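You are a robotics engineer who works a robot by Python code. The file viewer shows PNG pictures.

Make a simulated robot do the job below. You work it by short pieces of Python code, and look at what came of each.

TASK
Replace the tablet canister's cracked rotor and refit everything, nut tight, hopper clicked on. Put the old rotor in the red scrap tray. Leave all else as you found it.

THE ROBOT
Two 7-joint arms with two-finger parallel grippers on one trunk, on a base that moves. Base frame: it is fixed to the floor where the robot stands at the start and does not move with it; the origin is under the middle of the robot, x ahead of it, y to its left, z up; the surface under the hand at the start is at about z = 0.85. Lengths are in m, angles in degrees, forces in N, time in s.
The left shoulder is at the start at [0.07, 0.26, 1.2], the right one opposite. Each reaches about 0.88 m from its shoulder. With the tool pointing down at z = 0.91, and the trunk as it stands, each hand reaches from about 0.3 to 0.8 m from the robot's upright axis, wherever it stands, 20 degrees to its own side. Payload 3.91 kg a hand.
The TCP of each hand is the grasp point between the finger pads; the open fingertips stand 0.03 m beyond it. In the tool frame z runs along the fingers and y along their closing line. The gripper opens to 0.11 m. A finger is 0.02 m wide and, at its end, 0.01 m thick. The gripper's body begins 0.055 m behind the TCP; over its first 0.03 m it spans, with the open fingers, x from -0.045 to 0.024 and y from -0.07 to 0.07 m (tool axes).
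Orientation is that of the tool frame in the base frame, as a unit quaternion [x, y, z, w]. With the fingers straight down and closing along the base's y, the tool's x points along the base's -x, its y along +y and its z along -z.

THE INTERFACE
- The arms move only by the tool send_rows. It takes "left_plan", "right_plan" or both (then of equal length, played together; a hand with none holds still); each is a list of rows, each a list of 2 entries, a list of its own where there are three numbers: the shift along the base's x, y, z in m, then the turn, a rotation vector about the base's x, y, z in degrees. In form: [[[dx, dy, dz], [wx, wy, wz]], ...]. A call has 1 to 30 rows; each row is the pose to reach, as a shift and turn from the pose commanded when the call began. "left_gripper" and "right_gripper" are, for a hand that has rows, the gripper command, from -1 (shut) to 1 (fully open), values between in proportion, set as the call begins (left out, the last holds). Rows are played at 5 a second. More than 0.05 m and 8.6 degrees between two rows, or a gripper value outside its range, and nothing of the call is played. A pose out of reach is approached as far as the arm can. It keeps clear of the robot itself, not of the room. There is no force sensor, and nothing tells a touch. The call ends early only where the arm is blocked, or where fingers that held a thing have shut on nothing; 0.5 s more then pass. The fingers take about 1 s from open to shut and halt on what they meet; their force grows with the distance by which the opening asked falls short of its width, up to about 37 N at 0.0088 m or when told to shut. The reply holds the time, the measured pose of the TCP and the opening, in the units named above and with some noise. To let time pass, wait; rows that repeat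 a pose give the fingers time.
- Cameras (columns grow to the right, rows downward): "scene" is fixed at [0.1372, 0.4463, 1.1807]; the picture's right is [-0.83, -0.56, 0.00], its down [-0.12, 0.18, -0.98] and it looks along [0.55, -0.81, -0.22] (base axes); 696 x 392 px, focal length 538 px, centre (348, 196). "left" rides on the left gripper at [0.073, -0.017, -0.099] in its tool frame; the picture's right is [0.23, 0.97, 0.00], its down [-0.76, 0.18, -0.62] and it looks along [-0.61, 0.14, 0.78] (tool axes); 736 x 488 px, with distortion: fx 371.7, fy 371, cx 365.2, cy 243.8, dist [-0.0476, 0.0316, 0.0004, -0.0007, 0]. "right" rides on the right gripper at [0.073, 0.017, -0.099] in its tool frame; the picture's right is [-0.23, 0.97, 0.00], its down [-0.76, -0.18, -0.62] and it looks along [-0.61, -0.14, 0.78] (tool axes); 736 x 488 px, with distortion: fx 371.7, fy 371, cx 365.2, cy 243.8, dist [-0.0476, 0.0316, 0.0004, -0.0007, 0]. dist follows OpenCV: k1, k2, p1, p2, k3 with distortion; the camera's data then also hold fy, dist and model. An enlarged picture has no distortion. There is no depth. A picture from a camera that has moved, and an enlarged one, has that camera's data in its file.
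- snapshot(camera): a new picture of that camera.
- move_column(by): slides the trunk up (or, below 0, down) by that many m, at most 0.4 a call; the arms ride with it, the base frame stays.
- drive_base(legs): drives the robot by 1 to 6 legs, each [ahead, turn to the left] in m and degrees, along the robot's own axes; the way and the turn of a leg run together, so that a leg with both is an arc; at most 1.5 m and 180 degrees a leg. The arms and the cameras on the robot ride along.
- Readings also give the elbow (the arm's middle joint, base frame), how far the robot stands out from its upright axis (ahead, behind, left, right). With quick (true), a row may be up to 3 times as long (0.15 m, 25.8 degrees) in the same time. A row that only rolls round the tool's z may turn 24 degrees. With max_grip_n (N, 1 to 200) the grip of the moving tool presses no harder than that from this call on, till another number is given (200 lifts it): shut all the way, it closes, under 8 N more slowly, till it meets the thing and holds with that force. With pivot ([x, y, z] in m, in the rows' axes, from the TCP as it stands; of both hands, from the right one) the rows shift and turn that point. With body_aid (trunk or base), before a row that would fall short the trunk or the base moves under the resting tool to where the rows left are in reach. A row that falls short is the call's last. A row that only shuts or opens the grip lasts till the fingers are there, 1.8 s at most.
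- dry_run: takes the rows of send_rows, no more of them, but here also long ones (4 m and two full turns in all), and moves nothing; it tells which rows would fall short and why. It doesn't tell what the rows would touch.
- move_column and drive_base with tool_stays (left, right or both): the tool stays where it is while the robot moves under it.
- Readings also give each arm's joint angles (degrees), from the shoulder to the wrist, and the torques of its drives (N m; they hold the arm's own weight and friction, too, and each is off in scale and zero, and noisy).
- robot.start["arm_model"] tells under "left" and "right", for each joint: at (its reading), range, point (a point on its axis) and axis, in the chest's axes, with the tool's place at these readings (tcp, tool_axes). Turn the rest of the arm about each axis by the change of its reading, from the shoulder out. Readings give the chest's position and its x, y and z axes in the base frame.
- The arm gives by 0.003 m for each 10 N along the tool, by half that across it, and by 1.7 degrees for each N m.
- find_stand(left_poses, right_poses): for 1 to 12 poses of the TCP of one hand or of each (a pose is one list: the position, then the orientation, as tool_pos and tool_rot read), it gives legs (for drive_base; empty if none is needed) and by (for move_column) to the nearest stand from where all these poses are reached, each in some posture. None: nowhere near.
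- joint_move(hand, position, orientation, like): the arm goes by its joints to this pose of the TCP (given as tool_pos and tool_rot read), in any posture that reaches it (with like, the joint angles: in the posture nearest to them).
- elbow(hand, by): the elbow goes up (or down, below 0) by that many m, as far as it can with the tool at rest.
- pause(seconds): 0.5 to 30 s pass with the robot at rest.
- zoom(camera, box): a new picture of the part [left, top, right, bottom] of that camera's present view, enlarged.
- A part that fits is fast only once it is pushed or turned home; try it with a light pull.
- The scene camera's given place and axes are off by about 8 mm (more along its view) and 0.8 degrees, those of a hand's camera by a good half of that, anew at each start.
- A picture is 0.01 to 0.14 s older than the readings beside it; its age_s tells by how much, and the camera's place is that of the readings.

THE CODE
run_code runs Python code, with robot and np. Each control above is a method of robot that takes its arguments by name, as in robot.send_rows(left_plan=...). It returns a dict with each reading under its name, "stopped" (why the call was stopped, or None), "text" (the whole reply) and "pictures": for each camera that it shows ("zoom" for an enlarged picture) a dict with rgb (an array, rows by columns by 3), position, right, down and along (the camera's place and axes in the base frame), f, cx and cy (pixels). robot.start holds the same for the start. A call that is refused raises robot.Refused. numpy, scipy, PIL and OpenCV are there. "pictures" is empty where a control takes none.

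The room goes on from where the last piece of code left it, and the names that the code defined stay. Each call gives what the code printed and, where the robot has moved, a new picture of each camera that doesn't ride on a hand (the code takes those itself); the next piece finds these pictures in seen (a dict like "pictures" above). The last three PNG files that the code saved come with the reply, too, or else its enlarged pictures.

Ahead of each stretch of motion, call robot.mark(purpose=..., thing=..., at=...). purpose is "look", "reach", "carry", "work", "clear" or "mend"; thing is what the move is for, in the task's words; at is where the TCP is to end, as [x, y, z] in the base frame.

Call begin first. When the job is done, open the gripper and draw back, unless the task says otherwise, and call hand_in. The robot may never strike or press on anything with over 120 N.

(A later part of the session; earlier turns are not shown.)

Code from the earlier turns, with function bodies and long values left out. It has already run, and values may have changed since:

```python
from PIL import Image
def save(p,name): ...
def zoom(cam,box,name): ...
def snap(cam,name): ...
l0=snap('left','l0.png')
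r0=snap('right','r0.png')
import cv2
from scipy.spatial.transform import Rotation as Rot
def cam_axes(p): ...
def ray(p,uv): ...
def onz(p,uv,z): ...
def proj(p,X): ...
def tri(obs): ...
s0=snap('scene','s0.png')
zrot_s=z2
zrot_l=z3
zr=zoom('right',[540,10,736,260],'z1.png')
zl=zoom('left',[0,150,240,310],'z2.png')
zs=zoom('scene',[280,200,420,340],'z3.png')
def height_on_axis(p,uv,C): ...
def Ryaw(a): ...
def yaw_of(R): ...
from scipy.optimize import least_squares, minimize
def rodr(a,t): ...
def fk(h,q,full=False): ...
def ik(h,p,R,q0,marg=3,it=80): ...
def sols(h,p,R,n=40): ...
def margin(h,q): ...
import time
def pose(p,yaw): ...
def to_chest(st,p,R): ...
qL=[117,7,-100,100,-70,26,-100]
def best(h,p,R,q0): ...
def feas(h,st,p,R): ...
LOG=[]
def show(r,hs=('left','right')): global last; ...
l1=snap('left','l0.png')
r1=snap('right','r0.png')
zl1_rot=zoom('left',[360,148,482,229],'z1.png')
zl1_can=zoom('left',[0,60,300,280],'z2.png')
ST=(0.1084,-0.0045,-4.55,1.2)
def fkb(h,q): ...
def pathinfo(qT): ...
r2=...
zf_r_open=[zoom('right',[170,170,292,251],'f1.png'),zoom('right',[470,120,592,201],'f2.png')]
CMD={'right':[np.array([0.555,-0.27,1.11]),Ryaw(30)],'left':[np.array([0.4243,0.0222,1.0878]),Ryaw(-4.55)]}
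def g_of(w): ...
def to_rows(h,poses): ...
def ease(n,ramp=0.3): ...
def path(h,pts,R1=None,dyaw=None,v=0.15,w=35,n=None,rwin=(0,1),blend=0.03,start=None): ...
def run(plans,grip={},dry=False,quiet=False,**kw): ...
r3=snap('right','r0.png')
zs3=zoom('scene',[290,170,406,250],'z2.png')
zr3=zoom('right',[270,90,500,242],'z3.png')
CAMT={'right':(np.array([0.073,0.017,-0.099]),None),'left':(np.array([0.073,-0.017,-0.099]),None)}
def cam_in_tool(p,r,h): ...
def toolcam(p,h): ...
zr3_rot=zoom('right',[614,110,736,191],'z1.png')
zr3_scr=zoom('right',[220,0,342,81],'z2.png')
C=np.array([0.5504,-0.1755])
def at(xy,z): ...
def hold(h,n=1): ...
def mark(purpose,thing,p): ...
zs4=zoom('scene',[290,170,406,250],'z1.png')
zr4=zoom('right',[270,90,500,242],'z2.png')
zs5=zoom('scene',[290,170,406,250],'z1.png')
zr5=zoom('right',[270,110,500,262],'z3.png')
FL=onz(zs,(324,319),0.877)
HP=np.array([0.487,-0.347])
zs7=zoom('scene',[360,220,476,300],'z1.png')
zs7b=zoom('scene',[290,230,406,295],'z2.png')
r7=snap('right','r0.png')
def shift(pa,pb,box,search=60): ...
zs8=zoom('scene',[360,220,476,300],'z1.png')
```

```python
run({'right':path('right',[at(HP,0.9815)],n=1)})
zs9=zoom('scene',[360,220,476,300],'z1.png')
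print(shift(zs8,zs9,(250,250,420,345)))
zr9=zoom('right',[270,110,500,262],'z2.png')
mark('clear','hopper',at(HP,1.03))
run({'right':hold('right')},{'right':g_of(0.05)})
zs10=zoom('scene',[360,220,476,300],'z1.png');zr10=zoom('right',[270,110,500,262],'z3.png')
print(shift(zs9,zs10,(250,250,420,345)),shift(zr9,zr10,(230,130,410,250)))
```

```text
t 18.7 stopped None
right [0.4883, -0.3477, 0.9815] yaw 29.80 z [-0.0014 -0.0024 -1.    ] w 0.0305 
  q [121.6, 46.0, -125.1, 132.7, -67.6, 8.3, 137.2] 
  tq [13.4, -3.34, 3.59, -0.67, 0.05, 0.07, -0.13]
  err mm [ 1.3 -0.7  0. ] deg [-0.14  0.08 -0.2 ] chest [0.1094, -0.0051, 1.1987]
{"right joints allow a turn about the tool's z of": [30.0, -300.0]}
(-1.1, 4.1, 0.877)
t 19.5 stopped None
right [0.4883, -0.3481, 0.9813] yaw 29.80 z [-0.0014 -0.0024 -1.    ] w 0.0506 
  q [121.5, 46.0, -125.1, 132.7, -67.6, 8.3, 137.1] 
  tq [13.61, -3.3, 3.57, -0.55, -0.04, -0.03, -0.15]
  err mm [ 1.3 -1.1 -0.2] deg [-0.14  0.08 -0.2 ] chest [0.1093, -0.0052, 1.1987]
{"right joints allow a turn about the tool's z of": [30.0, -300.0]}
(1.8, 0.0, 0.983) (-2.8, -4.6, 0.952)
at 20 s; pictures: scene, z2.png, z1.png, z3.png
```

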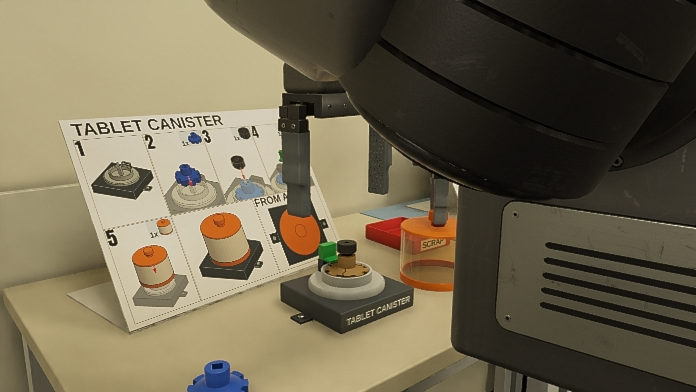

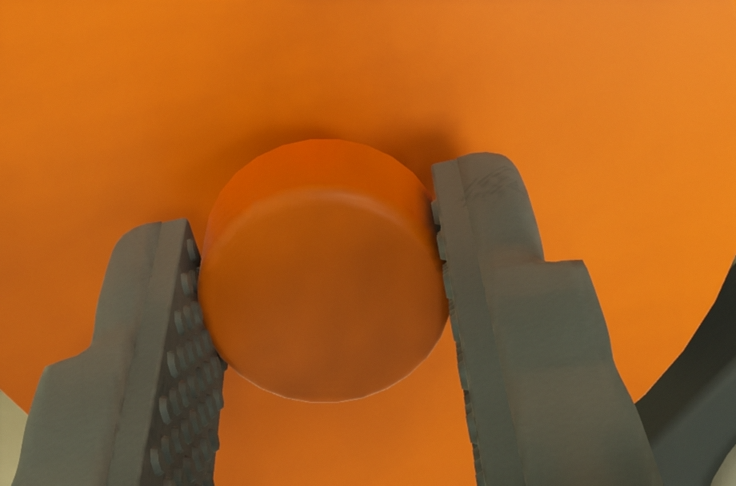

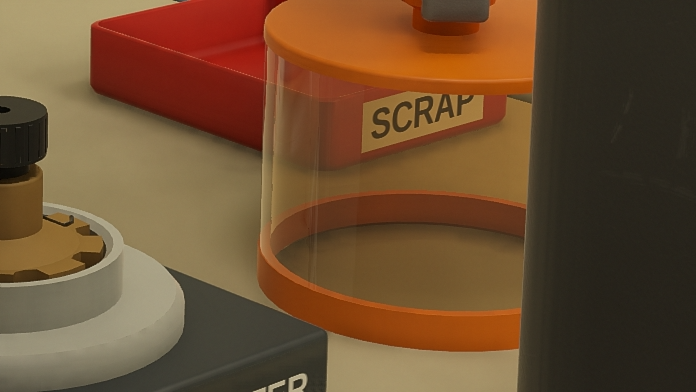

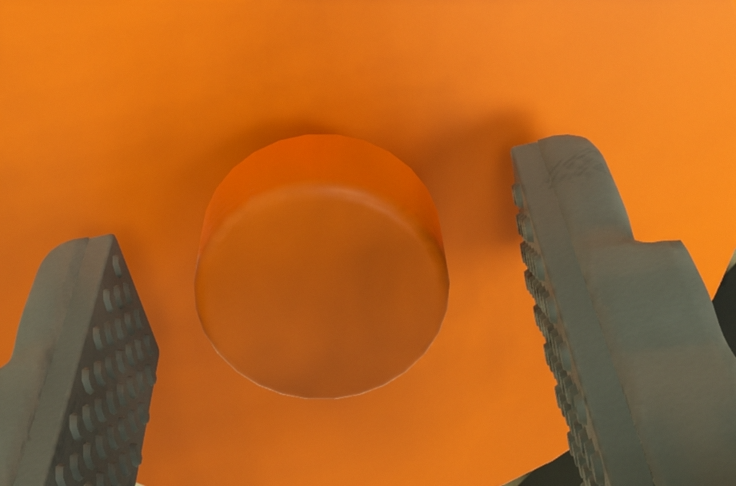

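```python
FR_={'L0':('left',np.array([0.3124,0.0512,1.088]),Ryaw(0.07)),'L1':('left',np.array([0.4237,0.0222,1.0880]),Ryaw(-4.5)),
 'R0':('right',np.array([0.4446,-0.451,1.0793]),Ryaw(0)),'R1':('right',np.array([0.5158,-0.4887,1.0794]),Ryaw(-4.55)),
 'R2':('right',np.array([0.555,-0.27,1.11]),Ryaw(30)),'R3':('right',np.array([0.555,-0.174,1.045]),Ryaw(30)),
 'R4':('right',at(C,1.012),Ryaw(30)),'R7':('right',at(HP,0.995),Ryaw(30))}
OBS=[]
def ob(fr,p,**pts):
    for k,uv in pts.items(): OBS.append((fr,{a:b for a,b in p.items() if a!='rgb'},k,np.array(uv[:2],float),uv[2] if len(uv)>2 else 1.5))
ob('S',zrot_s,A=(296,215),B=(365,208),Cc=(365,242),D=(296,250))
ob('S',zs,Ls=(210,323),FRt=(526,245,2),FRb=(525,297,2),FLt=(324,319,2),FLb=(324,376,2),BLt=(154,233,2))
ob('S',s0,cardL=(130,332))
ob('L0',zrot_l,A=(351,372),B=(318,338),Cc=(366,315),D=(398,349))
ob('L0',zl,Ls=(599,357),FRt=(123,90,3),FRb=(183,48,3))
ob('L1',zl1_rot,A=(371,381),B=(334,337),Cc=(392,300),D=(429,345))
ob('L1',zl1_can,Ls=(531,316),FRt=(127,57,3),FRb=(174,35,3),FLt=(517,200,3),FLb=(535,173,3),BLt=(468,437,3))
ob('L1',l1,cardL=(361,311))
ob('R0',zr,Rs=(476,210),FRt=(621,52,3),FRb=(580,40,3));ob('R0',r0,cardR=(495,254))
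ob('R1',r1,BRt=(668,91),BRb=(653,80))
ob('R2',r2,Rs=(395,40,1),BRt=(365,122),cardR=(260,155),FLt=(586,73))
ob('R3',zr3_rot,A=(519,392),B=(518,326),Cc=(616,289),D=(615,354))
ob('R3',zr3_scr,Rs=(298,78,2));ob('R3',r3,FLt=(512,53),BRt=(243,119),cardR=(135,159))
ob('R7',r7,FLt=(689,235),FRb=(553,126),FRt=(567,145,2))
ob('R3',zr3,knob=(321,212,3));ob('R4',zr4,knob=(319,360,3));ob('S',zs3,knob=(343,194,2))
# points fixed to the tools: (frame seen from, picture, hand frame, tool point, uv, sigma)
TOBS=[]
def meta(p): return {a:b for a,b in p.items() if a!='rgb'}
def tip(fr,p,w,sx,sy,uv,s=3): TOBS.append((fr,meta(p),fr,('tip',w,sx,sy),np.array(uv,float),s))
tip('R3',zr3,0.0604,1,-1,(79,306));tip('R3',zr3,0.0604,-1,-1,(126,418));tip('R3',zr3,0.0604,1,1,(551,204))
tip('R4',zr5,0.0305,1,-1,(187,219));tip('R4',zr5,0.0305,1,1,(433,165))
tip('R2',zf_r_open[0],0.11,1,-1,(423,164),5);tip('R2',zf_r_open[0],0.11,-1,-1,(531,372),5);tip('R2',zf_r_open[1],0.11,1,1,(961-736,120),5);tip('R2',zf_r_open[1],0.11,-1,1,(961-736,372),5)
TOBS.append(('S',meta(zs3),'R3',('out',0.0604,0,1),np.array([317.5,151]),2))
TOBS.append(('S',meta(zs4),'R4',('out',0.0604,0,1),np.array([335,267]),2))
TOBS.append(('S',meta(zs5),'R4',('out',0.0305,0,1),np.array([338.5,254]),2))
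TOBS.append(('S',meta(zs3),'L1',('tip',0.11,1,-1),np.array([529,121]),3))
TOBS.append(('S',meta(zs3),'L1',('tip',0.11,-1,-1),np.array([447,109]),3))
CAL={}
def cam_at(p,h,pos=None,R=None,cal=None):
    cal=cal or CAL;q=meta(p);c=cal[h]
    if h=='scene':
        o=np.array(s0['position'])+c[:3];m=(Rot.from_matrix(cam_axes(s0))*Rot.from_rotvec(c[3:])).as_matrix()
    else:
        if pos is None: pos,R=np.zeros(3),Rot.identity()
        o=pos+R.apply(CAMT[h][0]+c[:3]);m=(R*CAMT[h][1]*Rot.from_rotvec(c[3:])).as_matrix()
    q.update(position=o,right=m[:,0],down=m[:,1],along=m[:,2]);return q
PTS={}
def BA(verbose=True):
    global CAL,PTS,DFR,FING
    names=sorted({o[2] for o in OBS});frs=list(FR_)
    X0=[]
    for n in names:
        oo=[(o[1],o[3]) for o in OBS if o[2]==n]
        X0.append(PTS[n] if n in PTS else (tri(oo)[0] if len(oo)>1 else onz(*oo[0],0.85)))
    X0=np.array(X0)
    def unpack(x):
        cal={'scene':x[:6],'left':x[6:12],'right':x[12:18]};fg=x[18:21];d=x[21:21+6*len(frs)].reshape(-1,6);X=x[21+6*len(frs):].reshape(-1,3)
        return cal,fg,dict(zip(frs,d)),dict(zip(names,X))
    def res(x,split=False):
        cal,fg,d,X=unpack(x);out=[]
        ps={f:(FR_[f][1]+d[f][:3],Rot.from_rotvec(d[f][3:])*FR_[f][2]) for f in frs}
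        cs={f:cam_at({},FR_[f][0],*ps[f],cal) for f in frs};cs['S']=cam_at({},'scene',cal=cal)
        for f,p,n,uv,s in OBS: out.append((proj({**p,**cs[f]},X[n])[0]-uv)/s)
        for f,p,hf,(kind,w,sx,sy),uv,s in TOBS:
            tp=[sx*(0.0092+fg[0]),sy*(w/2+fg[1]+(0.008 if kind=='out' else 0)),0.03+fg[2]]
            out.append((proj({**p,**cs[f]},ps[hf][0]+ps[hf][1].apply(tp))[0]-uv)/s)
        if split: return out
        out+=[cal['scene']/np.r_[[0.008]*3,[0.012]*3],cal['left']/np.r_[[0.004]*3,[0.007]*3],cal['right']/np.r_[[0.004]*3,[0.007]*3],fg/0.001]
        out+=[d[f]/np.r_[[0.0006]*3,[0.002]*3] for f in frs]
        out.append((np.array([X[n] for n in names])-X0).ravel()/0.1)
        return np.concatenate(out)
    s=least_squares(res,np.r_[np.zeros(21+6*len(frs)),X0.ravel()],loss='soft_l1',x_scale=0.001,max_nfev=15)
    CAL,FING,DFR,PTS=unpack(s.x)
    if verbose:
        print(s.cost,{k:(v[:3].round(4),np.degrees(v[3:]).round(2)) for k,v in CAL.items()},FING)
        for o,e in zip(OBS+TOBS,res(s.x,True)):
            if np.abs(e).max()>1.8: print('big',o[0],o[2],o[3],e)
        for n in names: print(n,PTS[n])
t0=time.time();BA();print(time.time()-t0)
d=PTS['Ls']-PTS['Rs'];print('yaw',np.degrees(np.arctan2(-d[0],d[1])),(PTS['Ls']+PTS['Rs'])/2)
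d=PTS['FLt']-PTS['FRt'];print('yaw',np.degrees(np.arctan2(-d[0],d[1])))
d=PTS['BLt']-PTS['FLt'];print('yaw',np.degrees(np.arctan2(d[1],d[0])))
```

```text
62.73933897623013 {'scene': (array([-0.0021, -0.0019, -0.0009]), array([-0.02,  0.1 , -0.02])), 'left': (array([0.0004, 0.0008, 0.0004]), array([0.01, 0.01, 0.02])), 'right': (array([ 0.0006, -0.0019, -0.0005]), array([ 0.01, -0.02,  0.08]))} [-0.0002 -0.0011 -0.    ]
big S Ls [210. 323.] [-2.2685  1.1746]
big S FRt [526. 245.] [-0.8622 -1.8772]
big S FRb [525. 297.] [-0.7    -3.1507]
big S FLb [324. 376.] [-2.6095 -0.3203]
big S BLt [154. 233.] [-2.2844 -0.0239]
big R3 BRt [243. 119.] [ 1.6676 -1.9188]
big R3 R3 ('tip', 0.0604, 1, 1) [-2.88    0.1828]
big R4 R4 ('tip', 0.0305, 1, 1) [-5.1098  0.6971]
big R2 R2 ('tip', 0.11, 1, -1) [-5.085   0.1923]
big R2 R2 ('tip', 0.11, -1, -1) [-4.8668 -0.0059]
big S L1 ('tip', 0.11, 1, -1) [-4.2949  0.3169]
A [0.54   0.0977 0.8843]
B [0.5324 0.0896 0.8843]
BLt [ 0.6413 -0.1252  0.8781]
BRb [ 0.5964 -0.2586  0.8499]
BRt [ 0.6041 -0.2546  0.8647]
Cc [0.5245 0.0972 0.8843]
D [0.5319 0.1052 0.8842]
FLb [ 0.5082 -0.0914  0.8478]
FLt [ 0.5047 -0.0896  0.878 ]
FRb [ 0.468  -0.2223  0.8524]
FRt [ 0.469  -0.2235  0.8795]
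Ls [ 0.5804 -0.0973  0.8523]
Rs [ 0.5343 -0.2499  0.8482]
cardL [0.7357 0.0654 0.8506]
cardR [ 0.677  -0.3477  0.8445]
knob [ 0.5512 -0.1736  0.9931]
1.6411867141723633
yaw -16.82342740036057 [ 0.5573 -0.1736  0.8503]
yaw -14.92875952690187
yaw -14.626299075959412
at 20 s; pictures: none, as the robot has not moved
```

```python
import scipy.optimize as so
def least_squares(f,x0,**k):
    k['max_nfev']=100;k['x_scale']='jac';return so.least_squares(f,x0,**k)
OBS=[o for o in OBS if o[2] not in('BRt','BRb')]
PTS={}
BA()
def yaws():
    d=PTS['Ls']-PTS['Rs'];print('yaw',np.degrees(np.arctan2(-d[0],d[1])),(PTS['Ls']+PTS['Rs'])/2)
    d=PTS['FLt']-PTS['FRt'];print('yaw',np.degrees(np.arctan2(-d[0],d[1])))
    d=PTS['BLt']-PTS['FLt'];print('yaw',np.degrees(np.arctan2(d[1],d[0])))
yaws()
print(meta(zr3),meta(zf_r_open[0]),meta(zs))
```

```text
11.083731908851476 {'scene': (array([ 0.0072, -0.0089, -0.0041]), array([-0.02,  0.55, -0.07])), 'left': (array([ 0.0011, -0.0003,  0.0012]), array([-0.04,  0.03,  0.46])), 'right': (array([ 0.0039, -0.001 , -0.007 ]), array([ 0.14, -0.38,  0.08]))} [0.0003 0.0007 0.0001]
A [0.5367 0.0956 0.8879]
B [0.5292 0.0877 0.8878]
BLt [ 0.6317 -0.1238  0.8822]
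Cc [0.5213 0.0952 0.8879]
D [0.5286 0.103  0.8879]
FLb [ 0.502  -0.0898  0.8526]
FLt [ 0.5023 -0.0906  0.8799]
FRb [ 0.4657 -0.222   0.8523]
FRt [ 0.4667 -0.2229  0.8796]
Ls [ 0.5723 -0.0954  0.8579]
Rs [ 0.5294 -0.2537  0.8564]
cardL [0.7235 0.0625 0.8567]
cardR [ 0.6734 -0.3532  0.8527]
knob [ 0.5504 -0.176   0.9928]
yaw -15.166900893623877 [ 0.5508 -0.1745  0.8571]
yaw -15.046274492904558
yaw -14.408485681605319
{'position': array([ 0.4832, -0.1938,  1.1417]), 'right': array([-0.2892,  0.9573, -0.0023]), 'down': array([0.7506, 0.2283, 0.62  ]), 'along': array([ 0.594 ,  0.1776, -0.7846]), 'f': 1171.8, 'cx': 304.0, 'cy': 492.1, 'age_s': 0.086} {'position': array([ 0.4815, -0.2904,  1.2083]), 'right': array([-0.2902,  0.9569,  0.0019]), 'down': array([0.7487, 0.2259, 0.6232]), 'along': array([ 0.596 ,  0.1822, -0.782 ]), 'f': 2201.1, 'cx': 1169.3, 'cy': 443.3, 'age_s': 0.084} {'position': array([0.1372, 0.4463, 1.1807]), 'right': array([-0.8291, -0.5591,  0.    ]), 'down': array([-0.1215,  0.1802, -0.9761]), 'along': array([ 0.5457, -0.8093, -0.2173]), 'f': 1507.8, 'cx': 342.4, 'cy': -11.2, 'age_s': 0.095}
at 20 s; pictures: none, as the robot has not moved
```

```python
YW=-15.0
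er=np.array([np.cos(np.radians(YW)),np.sin(np.radians(YW)),0]);et=np.array([-er[1],er[0],0]);ez=np.array([0,0,1.])
def onplane(p,uv,p0,n):
    o,d=ray(p,uv);return o+d*np.dot(p0-o,n)/np.dot(d,n)
def loc(X): d=X-at(C,0);return np.array([d@er,d@et,X[2]])
def glob(r,t,z): return at(C,0)+r*er+t*et+z*ez
sc=cam_at(zs7b,'scene')
m=onplane(sc,(240,88),at(C,0),et);print('front top mid',loc(m))
for uv in [(171,88),(199,98),(280,78),(251,68)]: print(loc(onz(sc,uv,m[2])))
tl=loc(onz(sc,(199,98),m[2]))[1]
for uv in [(199,171),(240,190),(240,198),(199,181),(171,172)]: print('side',loc(onplane(sc,uv,glob(0,tl,0),et)))
for n,uv in [('nut top',(341,75)),('hole',(327,75)),('nutL',(281,77)),('nutR',(401,77)),('nut bot',(281,129)),('collar',(303,148)),('hubtopL',(286,150)),('hubtopR',(394,150)),('hub bot',(286,219)),('ringL',(186,235)),('ringR',(494,235)),('rotor L',(210,238))]:
    X=height_on_axis(sc,uv,C);print(n,X,np.linalg.norm(X[:2]-C).round(4))
```

```text
front top mid [0.038  0.     0.9327]
[0.0491 0.0129 0.9327]
[0.0384 0.0127 0.9327]
[ 0.0377 -0.0128  0.9327]
[ 0.0489 -0.0126  0.9327]
side [0.0386 0.0127 0.9138]
side [0.0228 0.0127 0.9131]
side [0.0228 0.0127 0.9111]
side [0.0386 0.0127 0.9112]
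side [0.0497 0.0127 0.9106]
nut top [ 0.5506 -0.1754  0.945 ] 0.0002
hole [ 0.5533 -0.1735  0.945 ] 0.0035
nutL [ 0.5623 -0.1673  0.9446] 0.0145
nutR [ 0.5385 -0.183   0.9447] 0.0141
nut bot [ 0.5623 -0.1673  0.9316] 0.0145
collar [ 0.558  -0.1703  0.9268] 0.0092
hubtopL [ 0.5613 -0.168   0.9264] 0.0133
hubtopR [ 0.5398 -0.1822  0.9264] 0.0125
hub bot [ 0.5614 -0.168   0.909 ] 0.0133
ringL [ 0.5804 -0.1534  0.9055] 0.0373
ringR [ 0.5189 -0.1942  0.9056] 0.0366
rotor L [ 0.5759 -0.157   0.9045] 0.0316
at 20 s; pictures: none, as the robot has not moved
```

```python
CMD['left']=[FR_['L1'][1]+DFR['L1'][:3],Ryaw(-4.5)]
print(CMD['left'][0],np.mean([l['left_tool_pos'] for l in LOG[2:]],0))
CMD['left'][0]=np.mean([l['left_tool_pos'] for l in LOG],0)
for tilt in [15,20,25,30]:
    Rw=Rot.from_rotvec(er*np.radians(-tilt))*Ryaw(YW+90)
    pw=glob(0.0435,0,0.922)-Rw.apply([0,0,0.03])
    pl=path('left',[pw+[0,0,0.04]],R1=Rw,n=16)+[(pw,Rw)]
    print(tilt,pw);run({'left':pl},dry=True)
    print(best('left',*to_chest(ST,pw,Rw),qL))
for p in [[0.5,-0.34,1.04],[0.53,-0.33,1.05],[0.55,-0.32,1.04]]:
    print(proj(cam_at(r3,'right',np.array(p),Ryaw(30)),[glob(0.0435,0,0.93),glob(0,0,0.945)]).ravel())
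```

```text
[0.4239 0.0223 1.0882] [0.4252 0.0219 1.0871]
15 [ 0.5944 -0.1793  0.951 ]
DRY 17 every row is in reach
(9, array([ 100.446 ,  -11.8804, -106.2921,   74.4958,  -59.5332,   17.7229,  -99.271 ]))
20 [ 0.5951 -0.1768  0.9502]
DRY 17 every row is in reach
(12, array([  98.5142,   -7.9107, -104.5012,   77.8578,  -56.2725,   15.716 ,  -99.5929]))
25 [ 0.5957 -0.1745  0.9492]
DRY 17 every row is in reach
(16, array([  96.3629,   -4.2051, -102.8892,   80.6729,  -52.993 ,   14.1003, -100.4626]))
30 [ 0.5963 -0.1723  0.948 ]
DRY 17 every row is in reach
(20, array([  93.9997,   -0.7557, -101.3806,   82.9851,  -49.6976,   12.894 , -101.8142]))
[517.1245 282.2675 567.766  259.8916]
[522.0107 244.2546 575.508  215.8341]
[529.1072 229.0351 588.4732 195.8412]
at 20 s; pictures: scene
```

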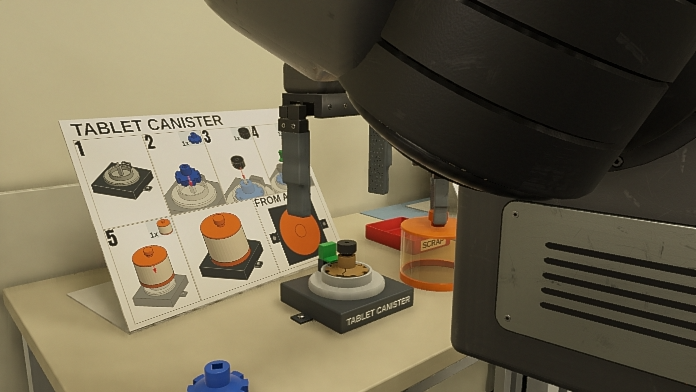

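```python
Rw=Rot.from_rotvec(er*np.radians(-20))*Ryaw(YW+90)
pw=glob(0.0435,-0.001,0.9205)-Rw.apply([0,0,0.03])
mark('reach','green wiper',pw)
run({'left':path('left',[pw+[-0.01,0.02,0.08],pw+[0,0,0.035]],R1=Rw,n=15,rwin=(0,0.9),blend=0.04),'right':path('right',[at(HP,1.025)],n=5)},{'left':g_of(0.022)})
FR_['L2']=('left',CMD['left'][0].copy(),CMD['left'][1]);FR_['R8']=('right',CMD['right'][0].copy(),CMD['right'][1])
l2=snap('left','l0.png');zl2=zoom('left',[270,70,500,222],'z1.png');zs11=zoom('scene',[280,200,396,280],'z2.png');r8=snap('right','a.png');save(l2,'l0.png');save(zl2,'z1.png');save(zs11,'z2.png')
```

```text
t 23.0 stopped None
left [0.5956, -0.1782, 0.9845] yaw 74.90 z [-0.0885 -0.3283 -0.9404] w 0.0217 
  q [99.4, -7.5, -98.3, 77.5, -62.8, 15.8, -100.9] 
  tq [20.95, 1.84, 7.25, -1.25, 0.84, 0.15, -0.23]
right [0.4885, -0.3466, 1.0241] yaw 29.80 z [-0.0014 -0.0024 -1.    ] w 0.0506 
  q [128.2, 46.2, -124.0, 132.9, -69.3, 15.5, 137.3] 
  tq [12.5, -4.15, 3.32, -1.48, -0.07, 0.0, -0.09]
  err mm [ 0.8 -0.4  0.8] deg [ 0.12 -0.04 -0.1 ] chest [0.1099, -0.0056, 1.2]
  err mm [ 1.5  0.4 -0.9] deg [-0.14  0.08 -0.2 ] chest [0.1099, -0.0056, 1.2]
{"left joints allow a turn about the tool's z of": [100.0, -280.0], "right joints allow a turn about the tool's z of": [30.0, -310.0]}
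at 23 s; pictures: scene, l0.png, z1.png, z2.png
```

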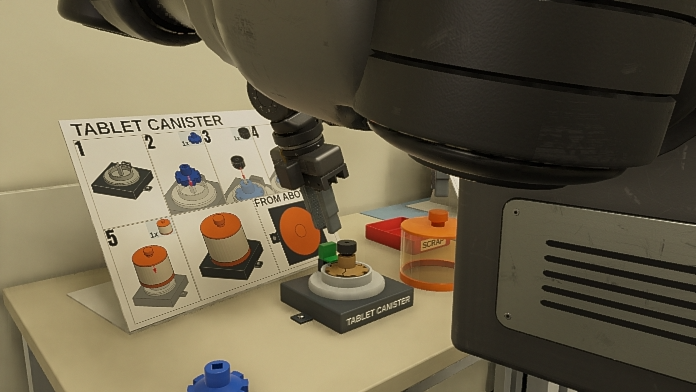

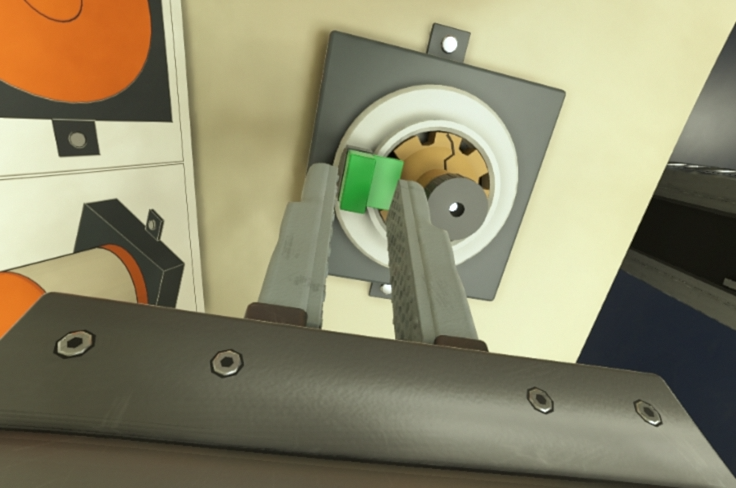

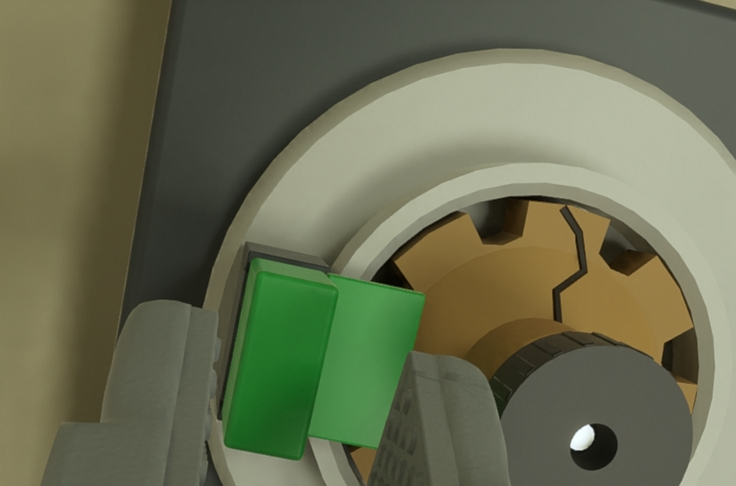

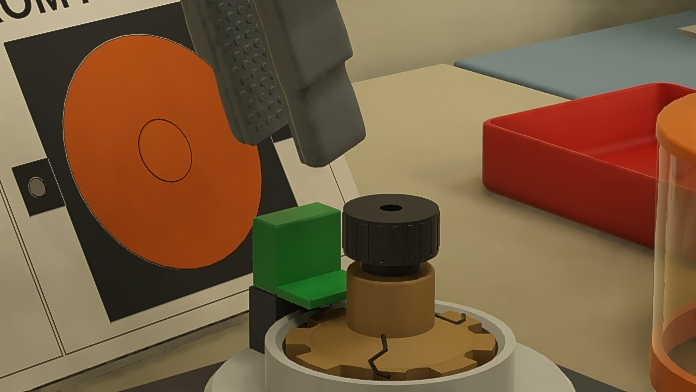

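```python
ob('L2',l2,Rs=(450,44,1),FRt=(565,92,1),BLb=(300,270,50),FLt=(494,301,1))
OBS=[o for o in OBS if o[2]!='BLb']
ob('L2',zl2,nut=(594,447,2),wBL=(222,447,3),wFL=(303,461,3),wFR=(340,286,3),wBR=(257,270,3))
ob('S',zs7b,nut=(341,75),wBL=(171,88),wFL=(199,98),wFR=(280,78),wBR=(251,68))
tip('L2',zl2,0.0217,1,-1,(217,309));tip('L2',zl2,0.0217,1,1,(411,351))
tip('L0',l0,0.11,1,-1,(216,143),1.5);tip('L0',l0,0.11,-1,-1,(217,188),1.5);tip('L0',l0,0.11,1,1,(504,201),1.5);tip('L0',l0,0.11,-1,1,(486,237),1.5)
BA();yaws()
for n in ['nut','knob','wBL','wFL','wFR','wBR']: print(n,loc(PTS[n]))
print(DFR['L2'])
```

```text
14.287041540774151 {'scene': (array([ 0.0064, -0.0108, -0.0027]), array([-0.14,  0.42, -0.1 ])), 'left': (array([0.001 , 0.001 , 0.0032]), array([-0.18, -0.27,  0.48])), 'right': (array([ 0.004 , -0.0003, -0.0078]), array([ 0.18, -0.61,  0.05]))} [ 0.0003  0.0009 -0.0001]
A [0.537  0.0946 0.8877]
B [0.5295 0.0867 0.8877]
BLt [ 0.6325 -0.1247  0.8816]
Cc [0.5216 0.0942 0.8878]
D [0.529  0.102  0.8878]
FLb [ 0.502  -0.09    0.8527]
FLt [ 0.5023 -0.0912  0.88  ]
FRb [ 0.4659 -0.2222  0.8522]
FRt [ 0.4669 -0.2233  0.8794]
Ls [ 0.5728 -0.0961  0.8576]
Rs [ 0.529  -0.2545  0.8569]
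cardL [0.7252 0.0613 0.8556]
cardR [ 0.6729 -0.3544  0.8537]
knob [ 0.5505 -0.1761  0.9928]
nut [ 0.5509 -0.1755  0.945 ]
wBL [ 0.602  -0.1763  0.9323]
wBR [ 0.5953 -0.2011  0.9322]
wFL [ 0.5907 -0.1731  0.9326]
wFR [ 0.584  -0.1981  0.9324]
yaw -15.43497088785964 [ 0.5509 -0.1753  0.8573]
yaw -14.982515002153136
yaw -14.45961453129274
nut [0.0005 0.0001 0.945 ]
knob [ 0.0002 -0.0005  0.9928]
wBL [0.0501 0.0126 0.9323]
wFL [0.0383 0.0127 0.9326]
wFR [ 0.0383 -0.0131  0.9324]
wBR [ 0.05   -0.0131  0.9322]
[-0.      0.0002 -0.0001  0.0003 -0.0002 -0.0006]
at 23 s; pictures: none, as the robot has not moved
```

```python
pw=glob(0.0442,-0.001,0.9205)-Rw.apply([0,0,0.03])
mark('reach','green wiper',pw)
run({'left':path('left',[pw],v=0.05)})
zl3=zoom('left',[270,120,470,253],'z1.png');zs12=zoom('scene',[290,225,406,290],'z2.png')
run({'left':hold('left')},{'left':-1})
zl4=zoom('left',[270,120,470,253],'z3.png');zs13=zoom('scene',[290,225,406,290],'z2.png')
l4=snap('left','a.png');save(zl3,'z1.png');save(zs13,'z2.png');save(zl4,'z3.png')
```

```text
t 24.4 stopped None
left [0.5945, -0.1784, 0.9491] yaw 74.90 z [-0.0885 -0.3283 -0.9404] w 0.0217 
  q [96.0, -7.9, -100.5, 76.5, -60.7, 13.4, -102.3] 
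  tq [21.21, 0.75, 6.99, -0.97, 0.91, 0.15, -0.26]
  err mm [-1.  -0.4  0.4] deg [ 0.12 -0.04 -0.1 ] chest [0.11, -0.0055, 1.2]
{"left joints allow a turn about the tool's z of": [100.0, -280.0]}
t 24.9 stopped None
left [0.5945, -0.1779, 0.9489] yaw 74.90 z [-0.0885 -0.3283 -0.9404] w 0.0108 
  q [96.0, -7.8, -100.5, 76.7, -60.6, 13.2, -102.2] 
  tq [21.23, 1.07, 6.85, -0.36, 0.68, 0.4, -0.22]
  err mm [-1.   0.1  0.2] deg [ 0.12 -0.04 -0.1 ] chest [0.1102, -0.0056, 1.2]
{"left joints allow a turn about the tool's z of": [100.0, -280.0]}
at 25 s; pictures: scene, z1.png, z2.png, z3.png
```

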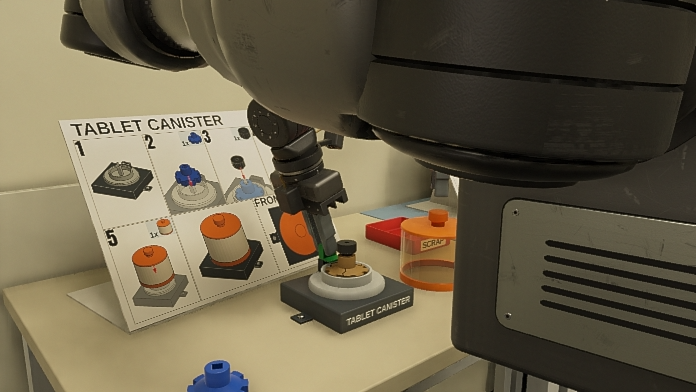

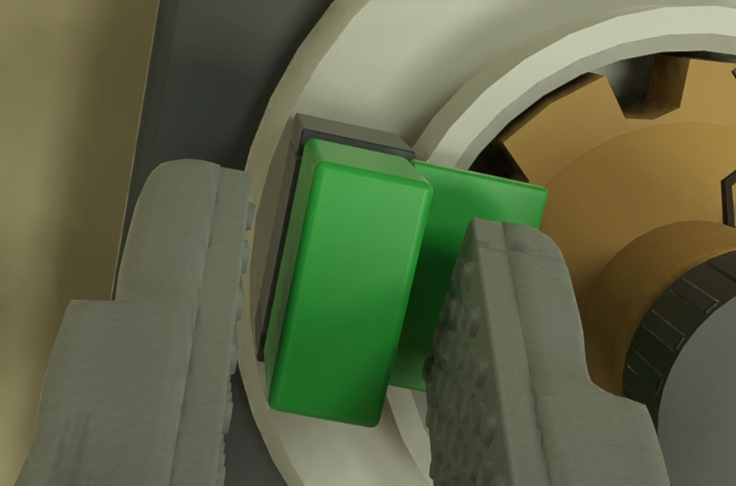

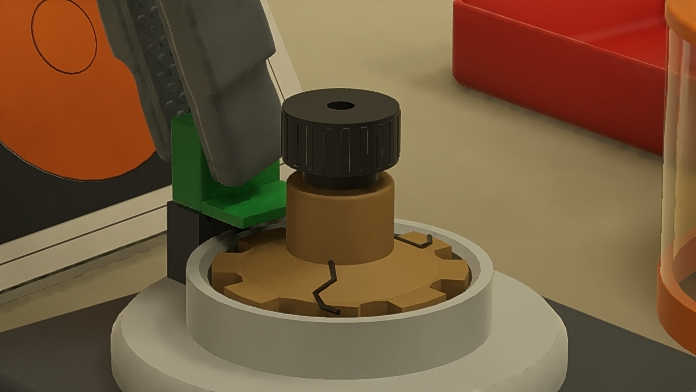

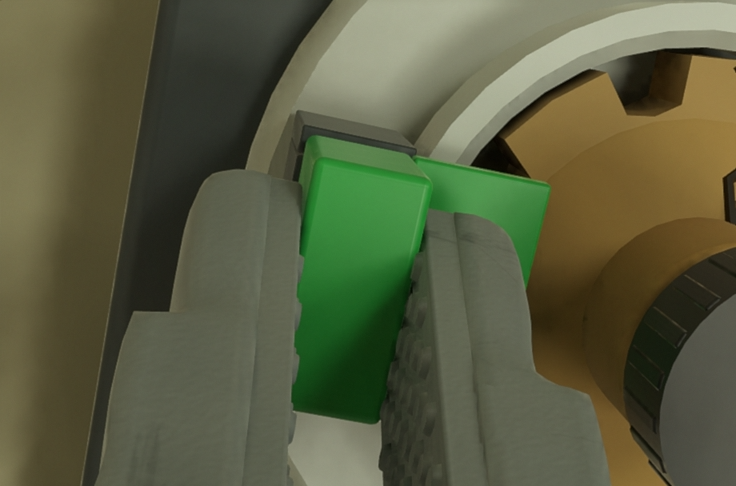

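```python
mark('work','green wiper',pw+[0,0,0.022])
run({'left':path('left',[pw+[0,0,0.022]],v=0.025)})
zl5=zoom('left',[270,120,470,253],'z1.png');zs14=zoom('scene',[290,225,406,290],'z2.png');l5=snap('left','l0.png')
```

```text
t 26.4 stopped None
left [0.5955, -0.1785, 0.9712] yaw 74.64 z [-0.0892 -0.3282 -0.9404] w 0.0108 
  q [98.2, -7.7, -99.2, 77.0, -62.0, 15.0, -101.5] 
  tq [21.57, 1.56, 7.15, -1.0, 0.75, 0.16, -0.24]
  err mm [ 0.  -0.5  0.5] deg [ 0.1  -0.08 -0.34] chest [0.1099, -0.0056, 1.2]
{"left joints allow a turn about the tool's z of": [100.0, -280.0]}
at 26 s; pictures: scene, z1.png, z2.png, l0.png
```

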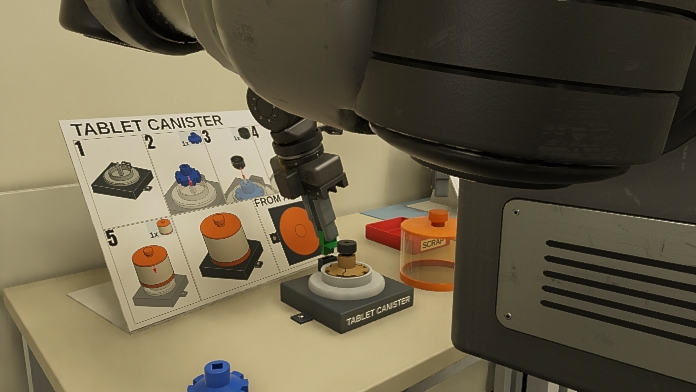

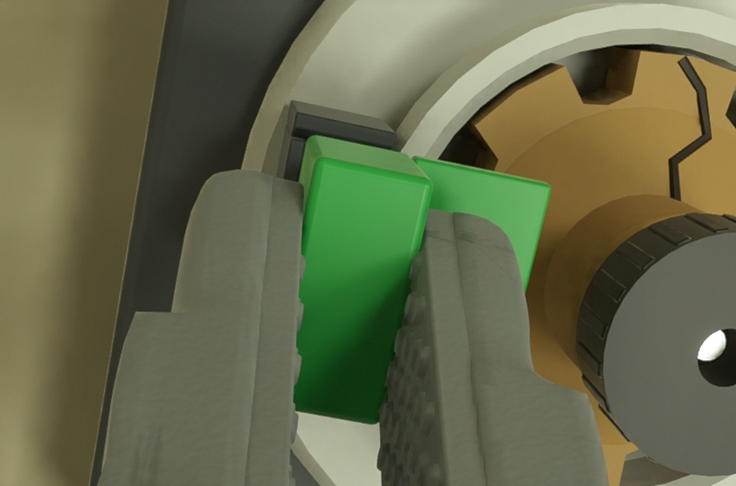

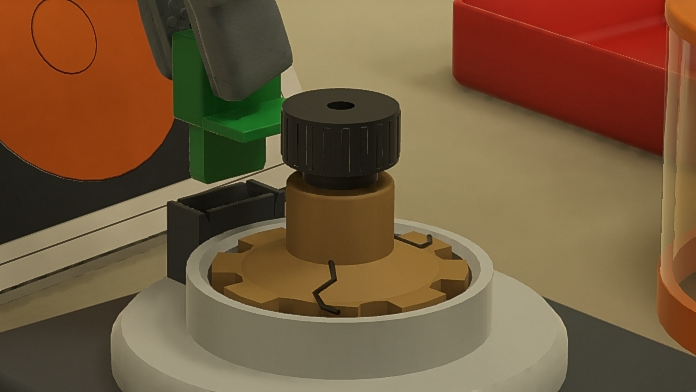

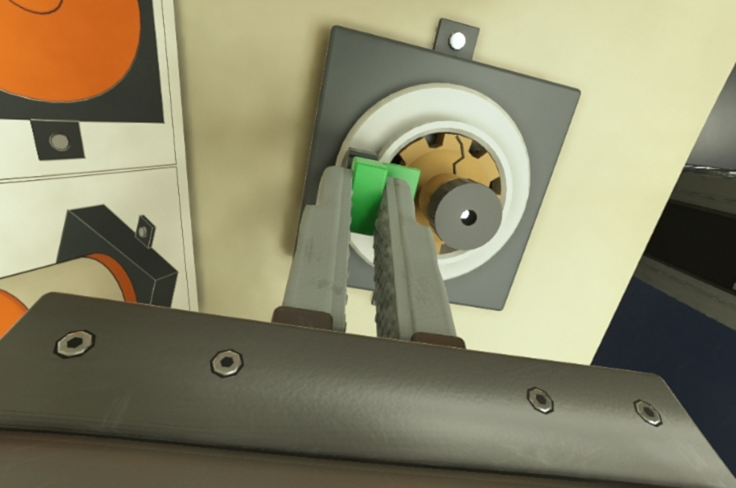

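```python
LPARK=np.array([0.59,0.32,1.06])
mark('reach','nut',at(C,0.96))
pl=path('left',[pw+[0,0,0.07],LPARK],n=16,blend=0.05)
pr=hold('right',6)+path('right',[at(C,1.025),at(C,0.985)],dyaw=-12,n=11,blend=0.03)
run({'left':pl,'right':pr},{'right':g_of(0.042)})
zr15=zoom('right',[270,100,500,252],'z1.png');zs15=zoom('scene',[290,215,406,280],'z2.png');r15=snap('right','r0.png')
FR_['R15']=('right',CMD['right'][0].copy(),CMD['right'][1])
print(proj(cam_at(zr15,'right',*CMD['right']),PTS['nut']))
```

```text
t 30.3 stopped None
left [0.5896, 0.3214, 1.0618] yaw 74.89 z [-0.0873 -0.3298 -0.94  ] w 0.0108 
  q [126.4, 59.2, -119.3, 110.7, -72.4, 33.0, -137.2] 
  tq [14.31, -7.59, 7.14, -1.83, 0.62, 0.39, -0.24]
right [0.5512, -0.1746, 0.9842] yaw 18.30 z [-0.0003  0.002  -1.    ] w 0.0425 
  q [116.1, 17.7, -117.4, 118.1, -62.0, 13.2, 165.0] 
  tq [16.41, 0.79, 3.61, -0.76, -0.02, -0.11, -0.14]
  err mm [-0.4  1.4  1.8] deg [ 0.03 -0.11 -0.08] chest [0.1097, -0.0042, 1.199]
  err mm [ 0.8  0.9 -0.8] deg [0.11 0.02 0.3 ] chest [0.1097, -0.0042, 1.199]
{"left joints allow a turn about the tool's z of": [30.0, -310.0], "right joints allow a turn about the tool's z of": [10.0, -340.0]}
[[323.6109 253.6135]]
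at 30 s; pictures: scene, z1.png, z2.png, r0.png
```

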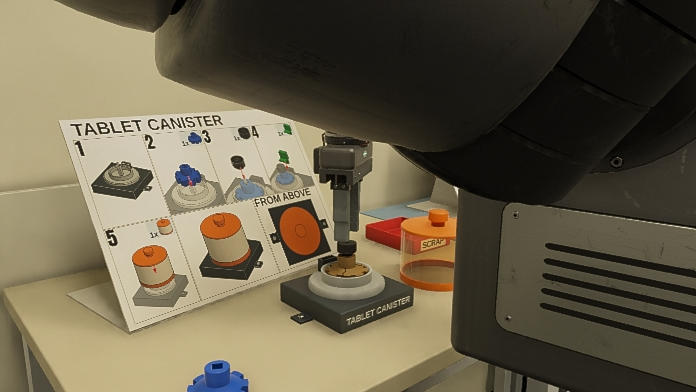

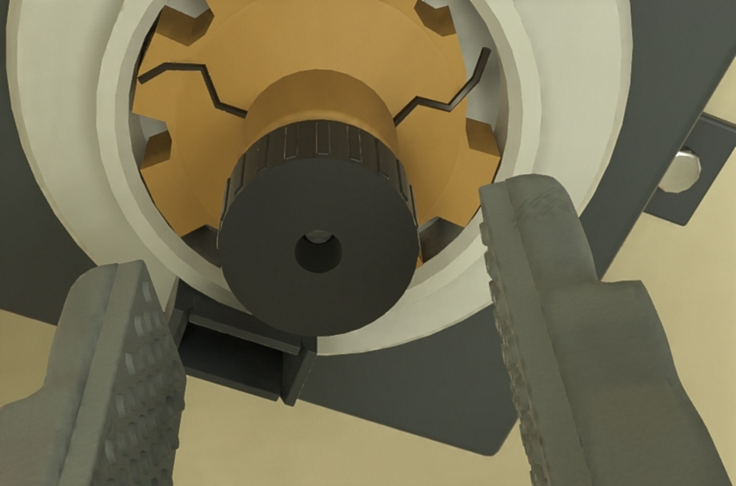

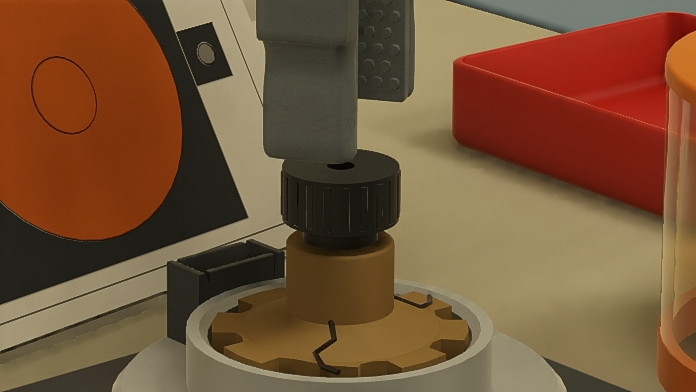

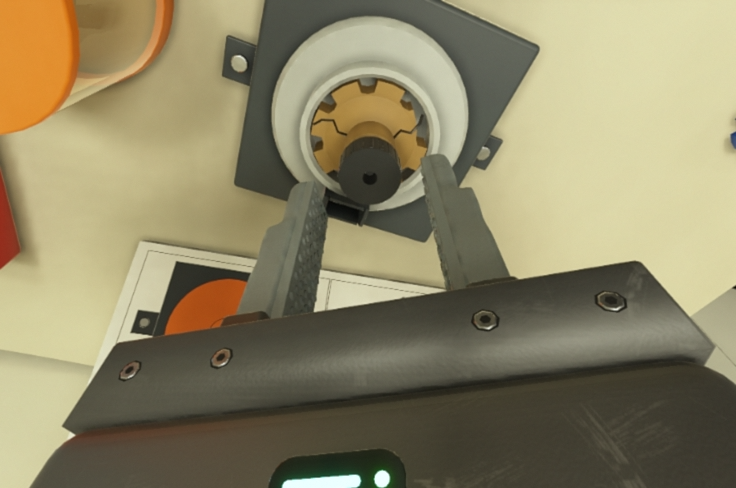

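```python
CN=C+[0.0,-0.0006]
run({'right':path('right',[at(CN,0.960)],v=0.05)})
NB=[290,130,460,243];SB=[290,225,406,290]
zr16=zoom('right',NB,'z1.png')
run({'right':hold('right')},{'right':-1})
zr17=zoom('right',NB,'z1.png');zs17=zoom('scene',SB,'z2.png')
mark('work','nut',at(CN,0.9608))
run({'right':path('right',[at(CN,0.9608)],dyaw=106,n=9)})
zr18=zoom('right',NB,'z3.png');zs18=zoom('scene',SB,'z2.png')
Image.fromarray(np.hstack([zr16['rgb'],zr17['rgb']])).save('z1.png')
```

```text
t 31.4 stopped None
right [0.5495, -0.177, 0.9592] yaw 18.30 z [ 0.002   0.0003 -1.    ] w 0.0425 
  q [112.9, 17.3, -118.4, 117.6, -61.5, 9.9, 164.6] 
  tq [16.54, 1.1, 3.91, -0.97, 0.01, -0.13, -0.18]
  err mm [-0.9 -0.9 -0.8] deg [ 0.02 -0.11  0.3 ] chest [0.1098, -0.0044, 1.199]
{"right joints allow a turn about the tool's z of": [10.0, -340.0]}
t 32.4 stopped None
right [0.5497, -0.1769, 0.9591] yaw 18.30 z [ 0.002   0.0003 -1.    ] w 0.0268 
  q [112.9, 17.3, -118.4, 117.5, -61.5, 9.9, 164.5] 
  tq [16.65, 0.15, 3.77, -0.81, -0.05, -0.2, -0.14]
  err mm [-0.7 -0.8 -0.9] deg [ 0.02 -0.11  0.3 ] chest [0.1096, -0.0044, 1.199]
{"right joints allow a turn about the tool's z of": [10.0, -340.0]}
t 34.6 stopped None
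right [0.5513, -0.1757, 0.9597] yaw 124.46 z [-0.0036 -0.0026 -1.    ] w 0.0262 
  q [116.5, 15.1, -124.4, 117.6, -55.2, 11.3, 59.1] 
  tq [16.48, -0.51, 3.95, -0.43, 0.46, 0.81, -0.11]
  err mm [ 0.9  0.4 -1.1] deg [-0.15  0.21  0.46] chest [0.1104, -0.0041, 1.2007]
{"right joints allow a turn about the tool's z of": [110.0, -230.0]}
at 35 s; pictures: scene, z3.png, z2.png, z1.png
```

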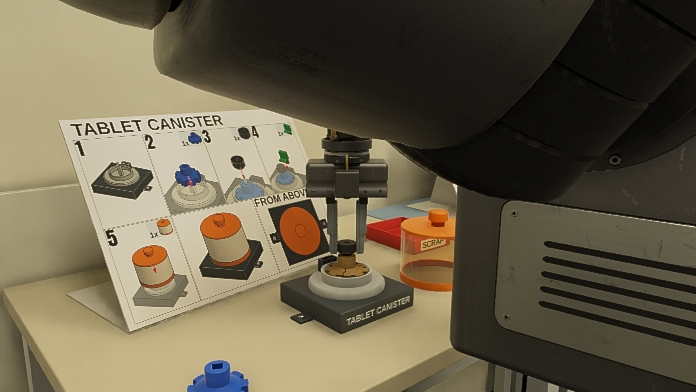

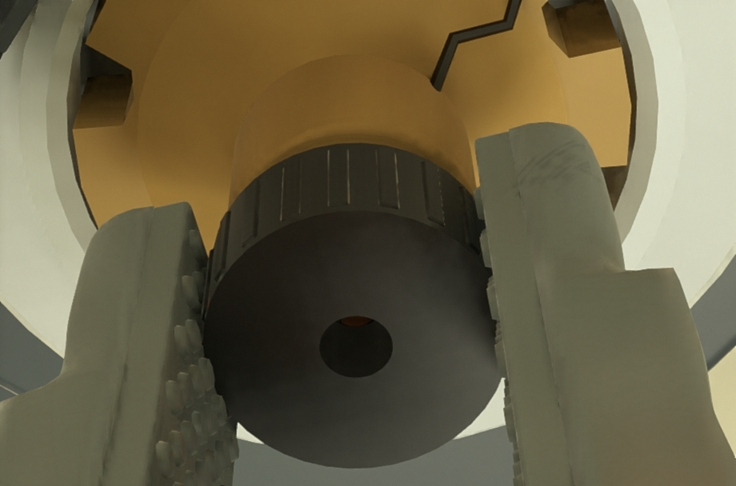

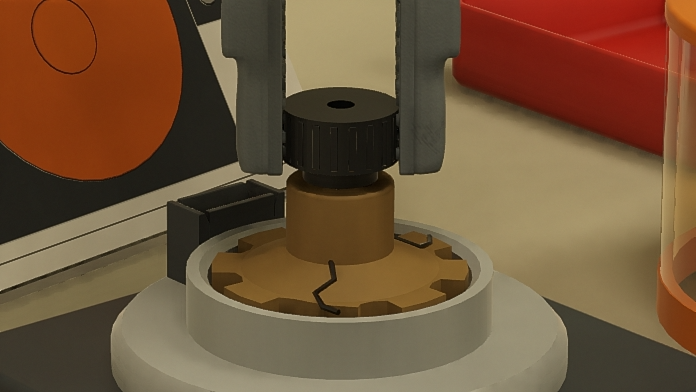

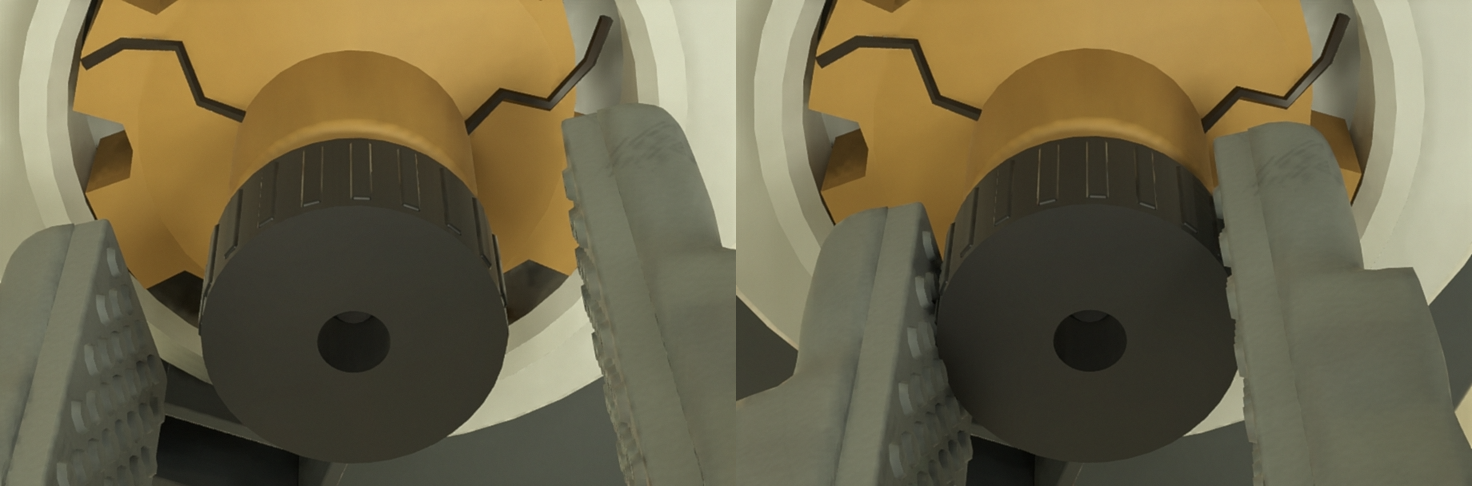

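```python
zs18b=zoom('scene',SB,'z2.png')
print(shift(zs14,zs18,(300,82,385,125),12),shift(zs14,zs18b,(300,82,385,125),12),shift(zs14,zs18,(300,255,350,320),12))
print('px/mm',np.diff(proj(cam_at(zs18,'scene'),[at(C,0.945),at(C,0.946)]),axis=0))
def wrench(h,a,b):
    J=fkb(h,b[h+'_joint angles'])[3];dt=np.array(b[h+'_joint torques'])-a[h+'_joint torques']
    Wt=1/np.array([0.5,0.6,0.3,0.4,0.1,0.12,0.05])
    Jt=J[:3]+np.cross(J[3:].T,Rot.from_quat(b[h+'_tool_rot']).apply([0,0,0.022])).T
    A=np.vstack([Jt,J[5:6]]).T
    return np.linalg.lstsq(A*Wt[:,None],dt*Wt,rcond=None)[0].round(2)
print('force the hand exerts',wrench('right',LOG[-3],LOG[-1]),wrench('right',LOG[-3],LOG[-2]))
def crop(p,box,s=4):
    x0,y0,x1,y1=box;return cv2.resize(np.asarray(p['rgb'])[y0:y1,x0:x1],None,fx=s,fy=s,interpolation=cv2.INTER_CUBIC)
def gam(a,g=0.55): return (255*(a/255.)**g).astype('uint8')
Image.fromarray(gam(np.hstack([crop(zs14,(270,70,410,210)),crop(zs18,(270,70,410,210))]))).save('z1.png')
```

```text
(0.1, -1.1, 0.996) (0.1, -1.1, 0.996) (0.0, -0.0, 0.994)
px/mm [[ 0.0119 -4.0295]]
force the hand exerts [-3.9   1.24  1.1  -0.08] [ 0.16 -0.11 -0.31 -0.03]
at 35 s; pictures: z2.png, z1.png
```

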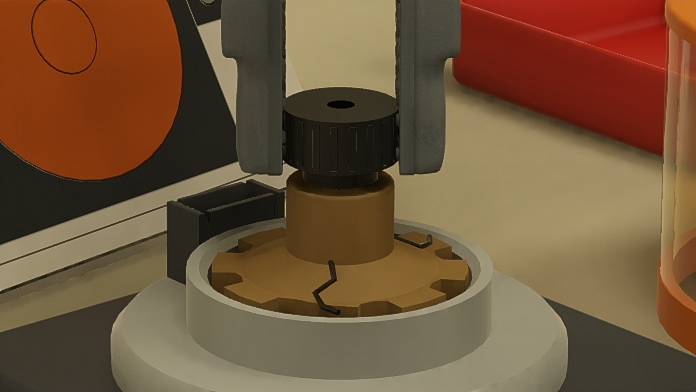

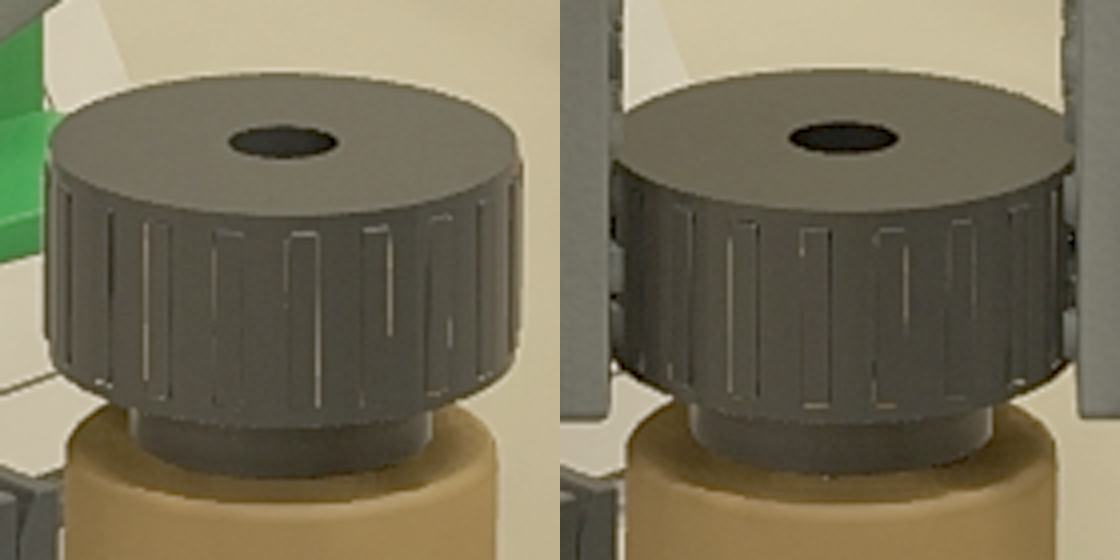

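```python
def to_rows(h,poses):
    p0,Rc=CMD[h];out=[];prev=np.zeros(3)
    for p,R in poses:
        rv=(R*Rc.inv()).as_rotvec(degrees=True);a=np.linalg.norm(rv)
        if a>1e-6:
            alt=rv/a*(a-360)
            if np.linalg.norm(alt-prev)<np.linalg.norm(rv-prev): rv=alt
        prev=rv;out.append([list(map(float,np.round(p-p0,6))),list(map(float,np.round(rv,4)))])
    return out
def roll(h,ang,dp=(0,0,0),rate=22):
    p0,Rc=CMD[h];a=abs(ang);head=[7,15];tail=[15,7]
    m=int(np.ceil((a-44)/rate));st=head+[(a-44)/m]*m+tail
    return [(p0+np.array(dp),Rot.from_euler('z',np.sign(ang)*s,degrees=True)*Rc) for s in np.cumsum(st)]
def nut_rise():
    z=zoom('scene',SB,'z2.png');s=shift(zs14,z,(318,84,366,120),40);print('nut shift px',s,'rise mm %.2f'%(-s[1]/4.03));return z
TURN=106
mark('work','nut',at(CN,0.9615))
run({'right':roll('right',216,(0.0003,0,0.0008))});TURN+=216
print(wrench('right',LOG[-4],LOG[-1]))
z=nut_rise();zr19=zoom('right',NB,'z3.png')
```

```text
t 37.4 stopped None
right [0.5508, -0.1758, 0.9601] yaw -20.04 z [-0.0013  0.0043 -1.    ] w 0.0262 
  q [118.6, 14.0, -127.6, 118.2, -51.2, 11.5, -155.7] 
  tq [17.62, 0.62, 3.2, -1.91, -0.52, -0.48, -0.13]
  err mm [ 0.1  0.3 -1.5] deg [ 0.25  0.07 -0.04] chest [0.1104, -0.0034, 1.1997]
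{"right joints allow a turn about the tool's z of": [330.0, -20.0]}
[ 1.91 -1.71  0.55 -0.05]
nut shift px (0.4, -3.4, 0.944) rise mm 0.84
at 37 s; pictures: scene, z2.png, z3.png
```

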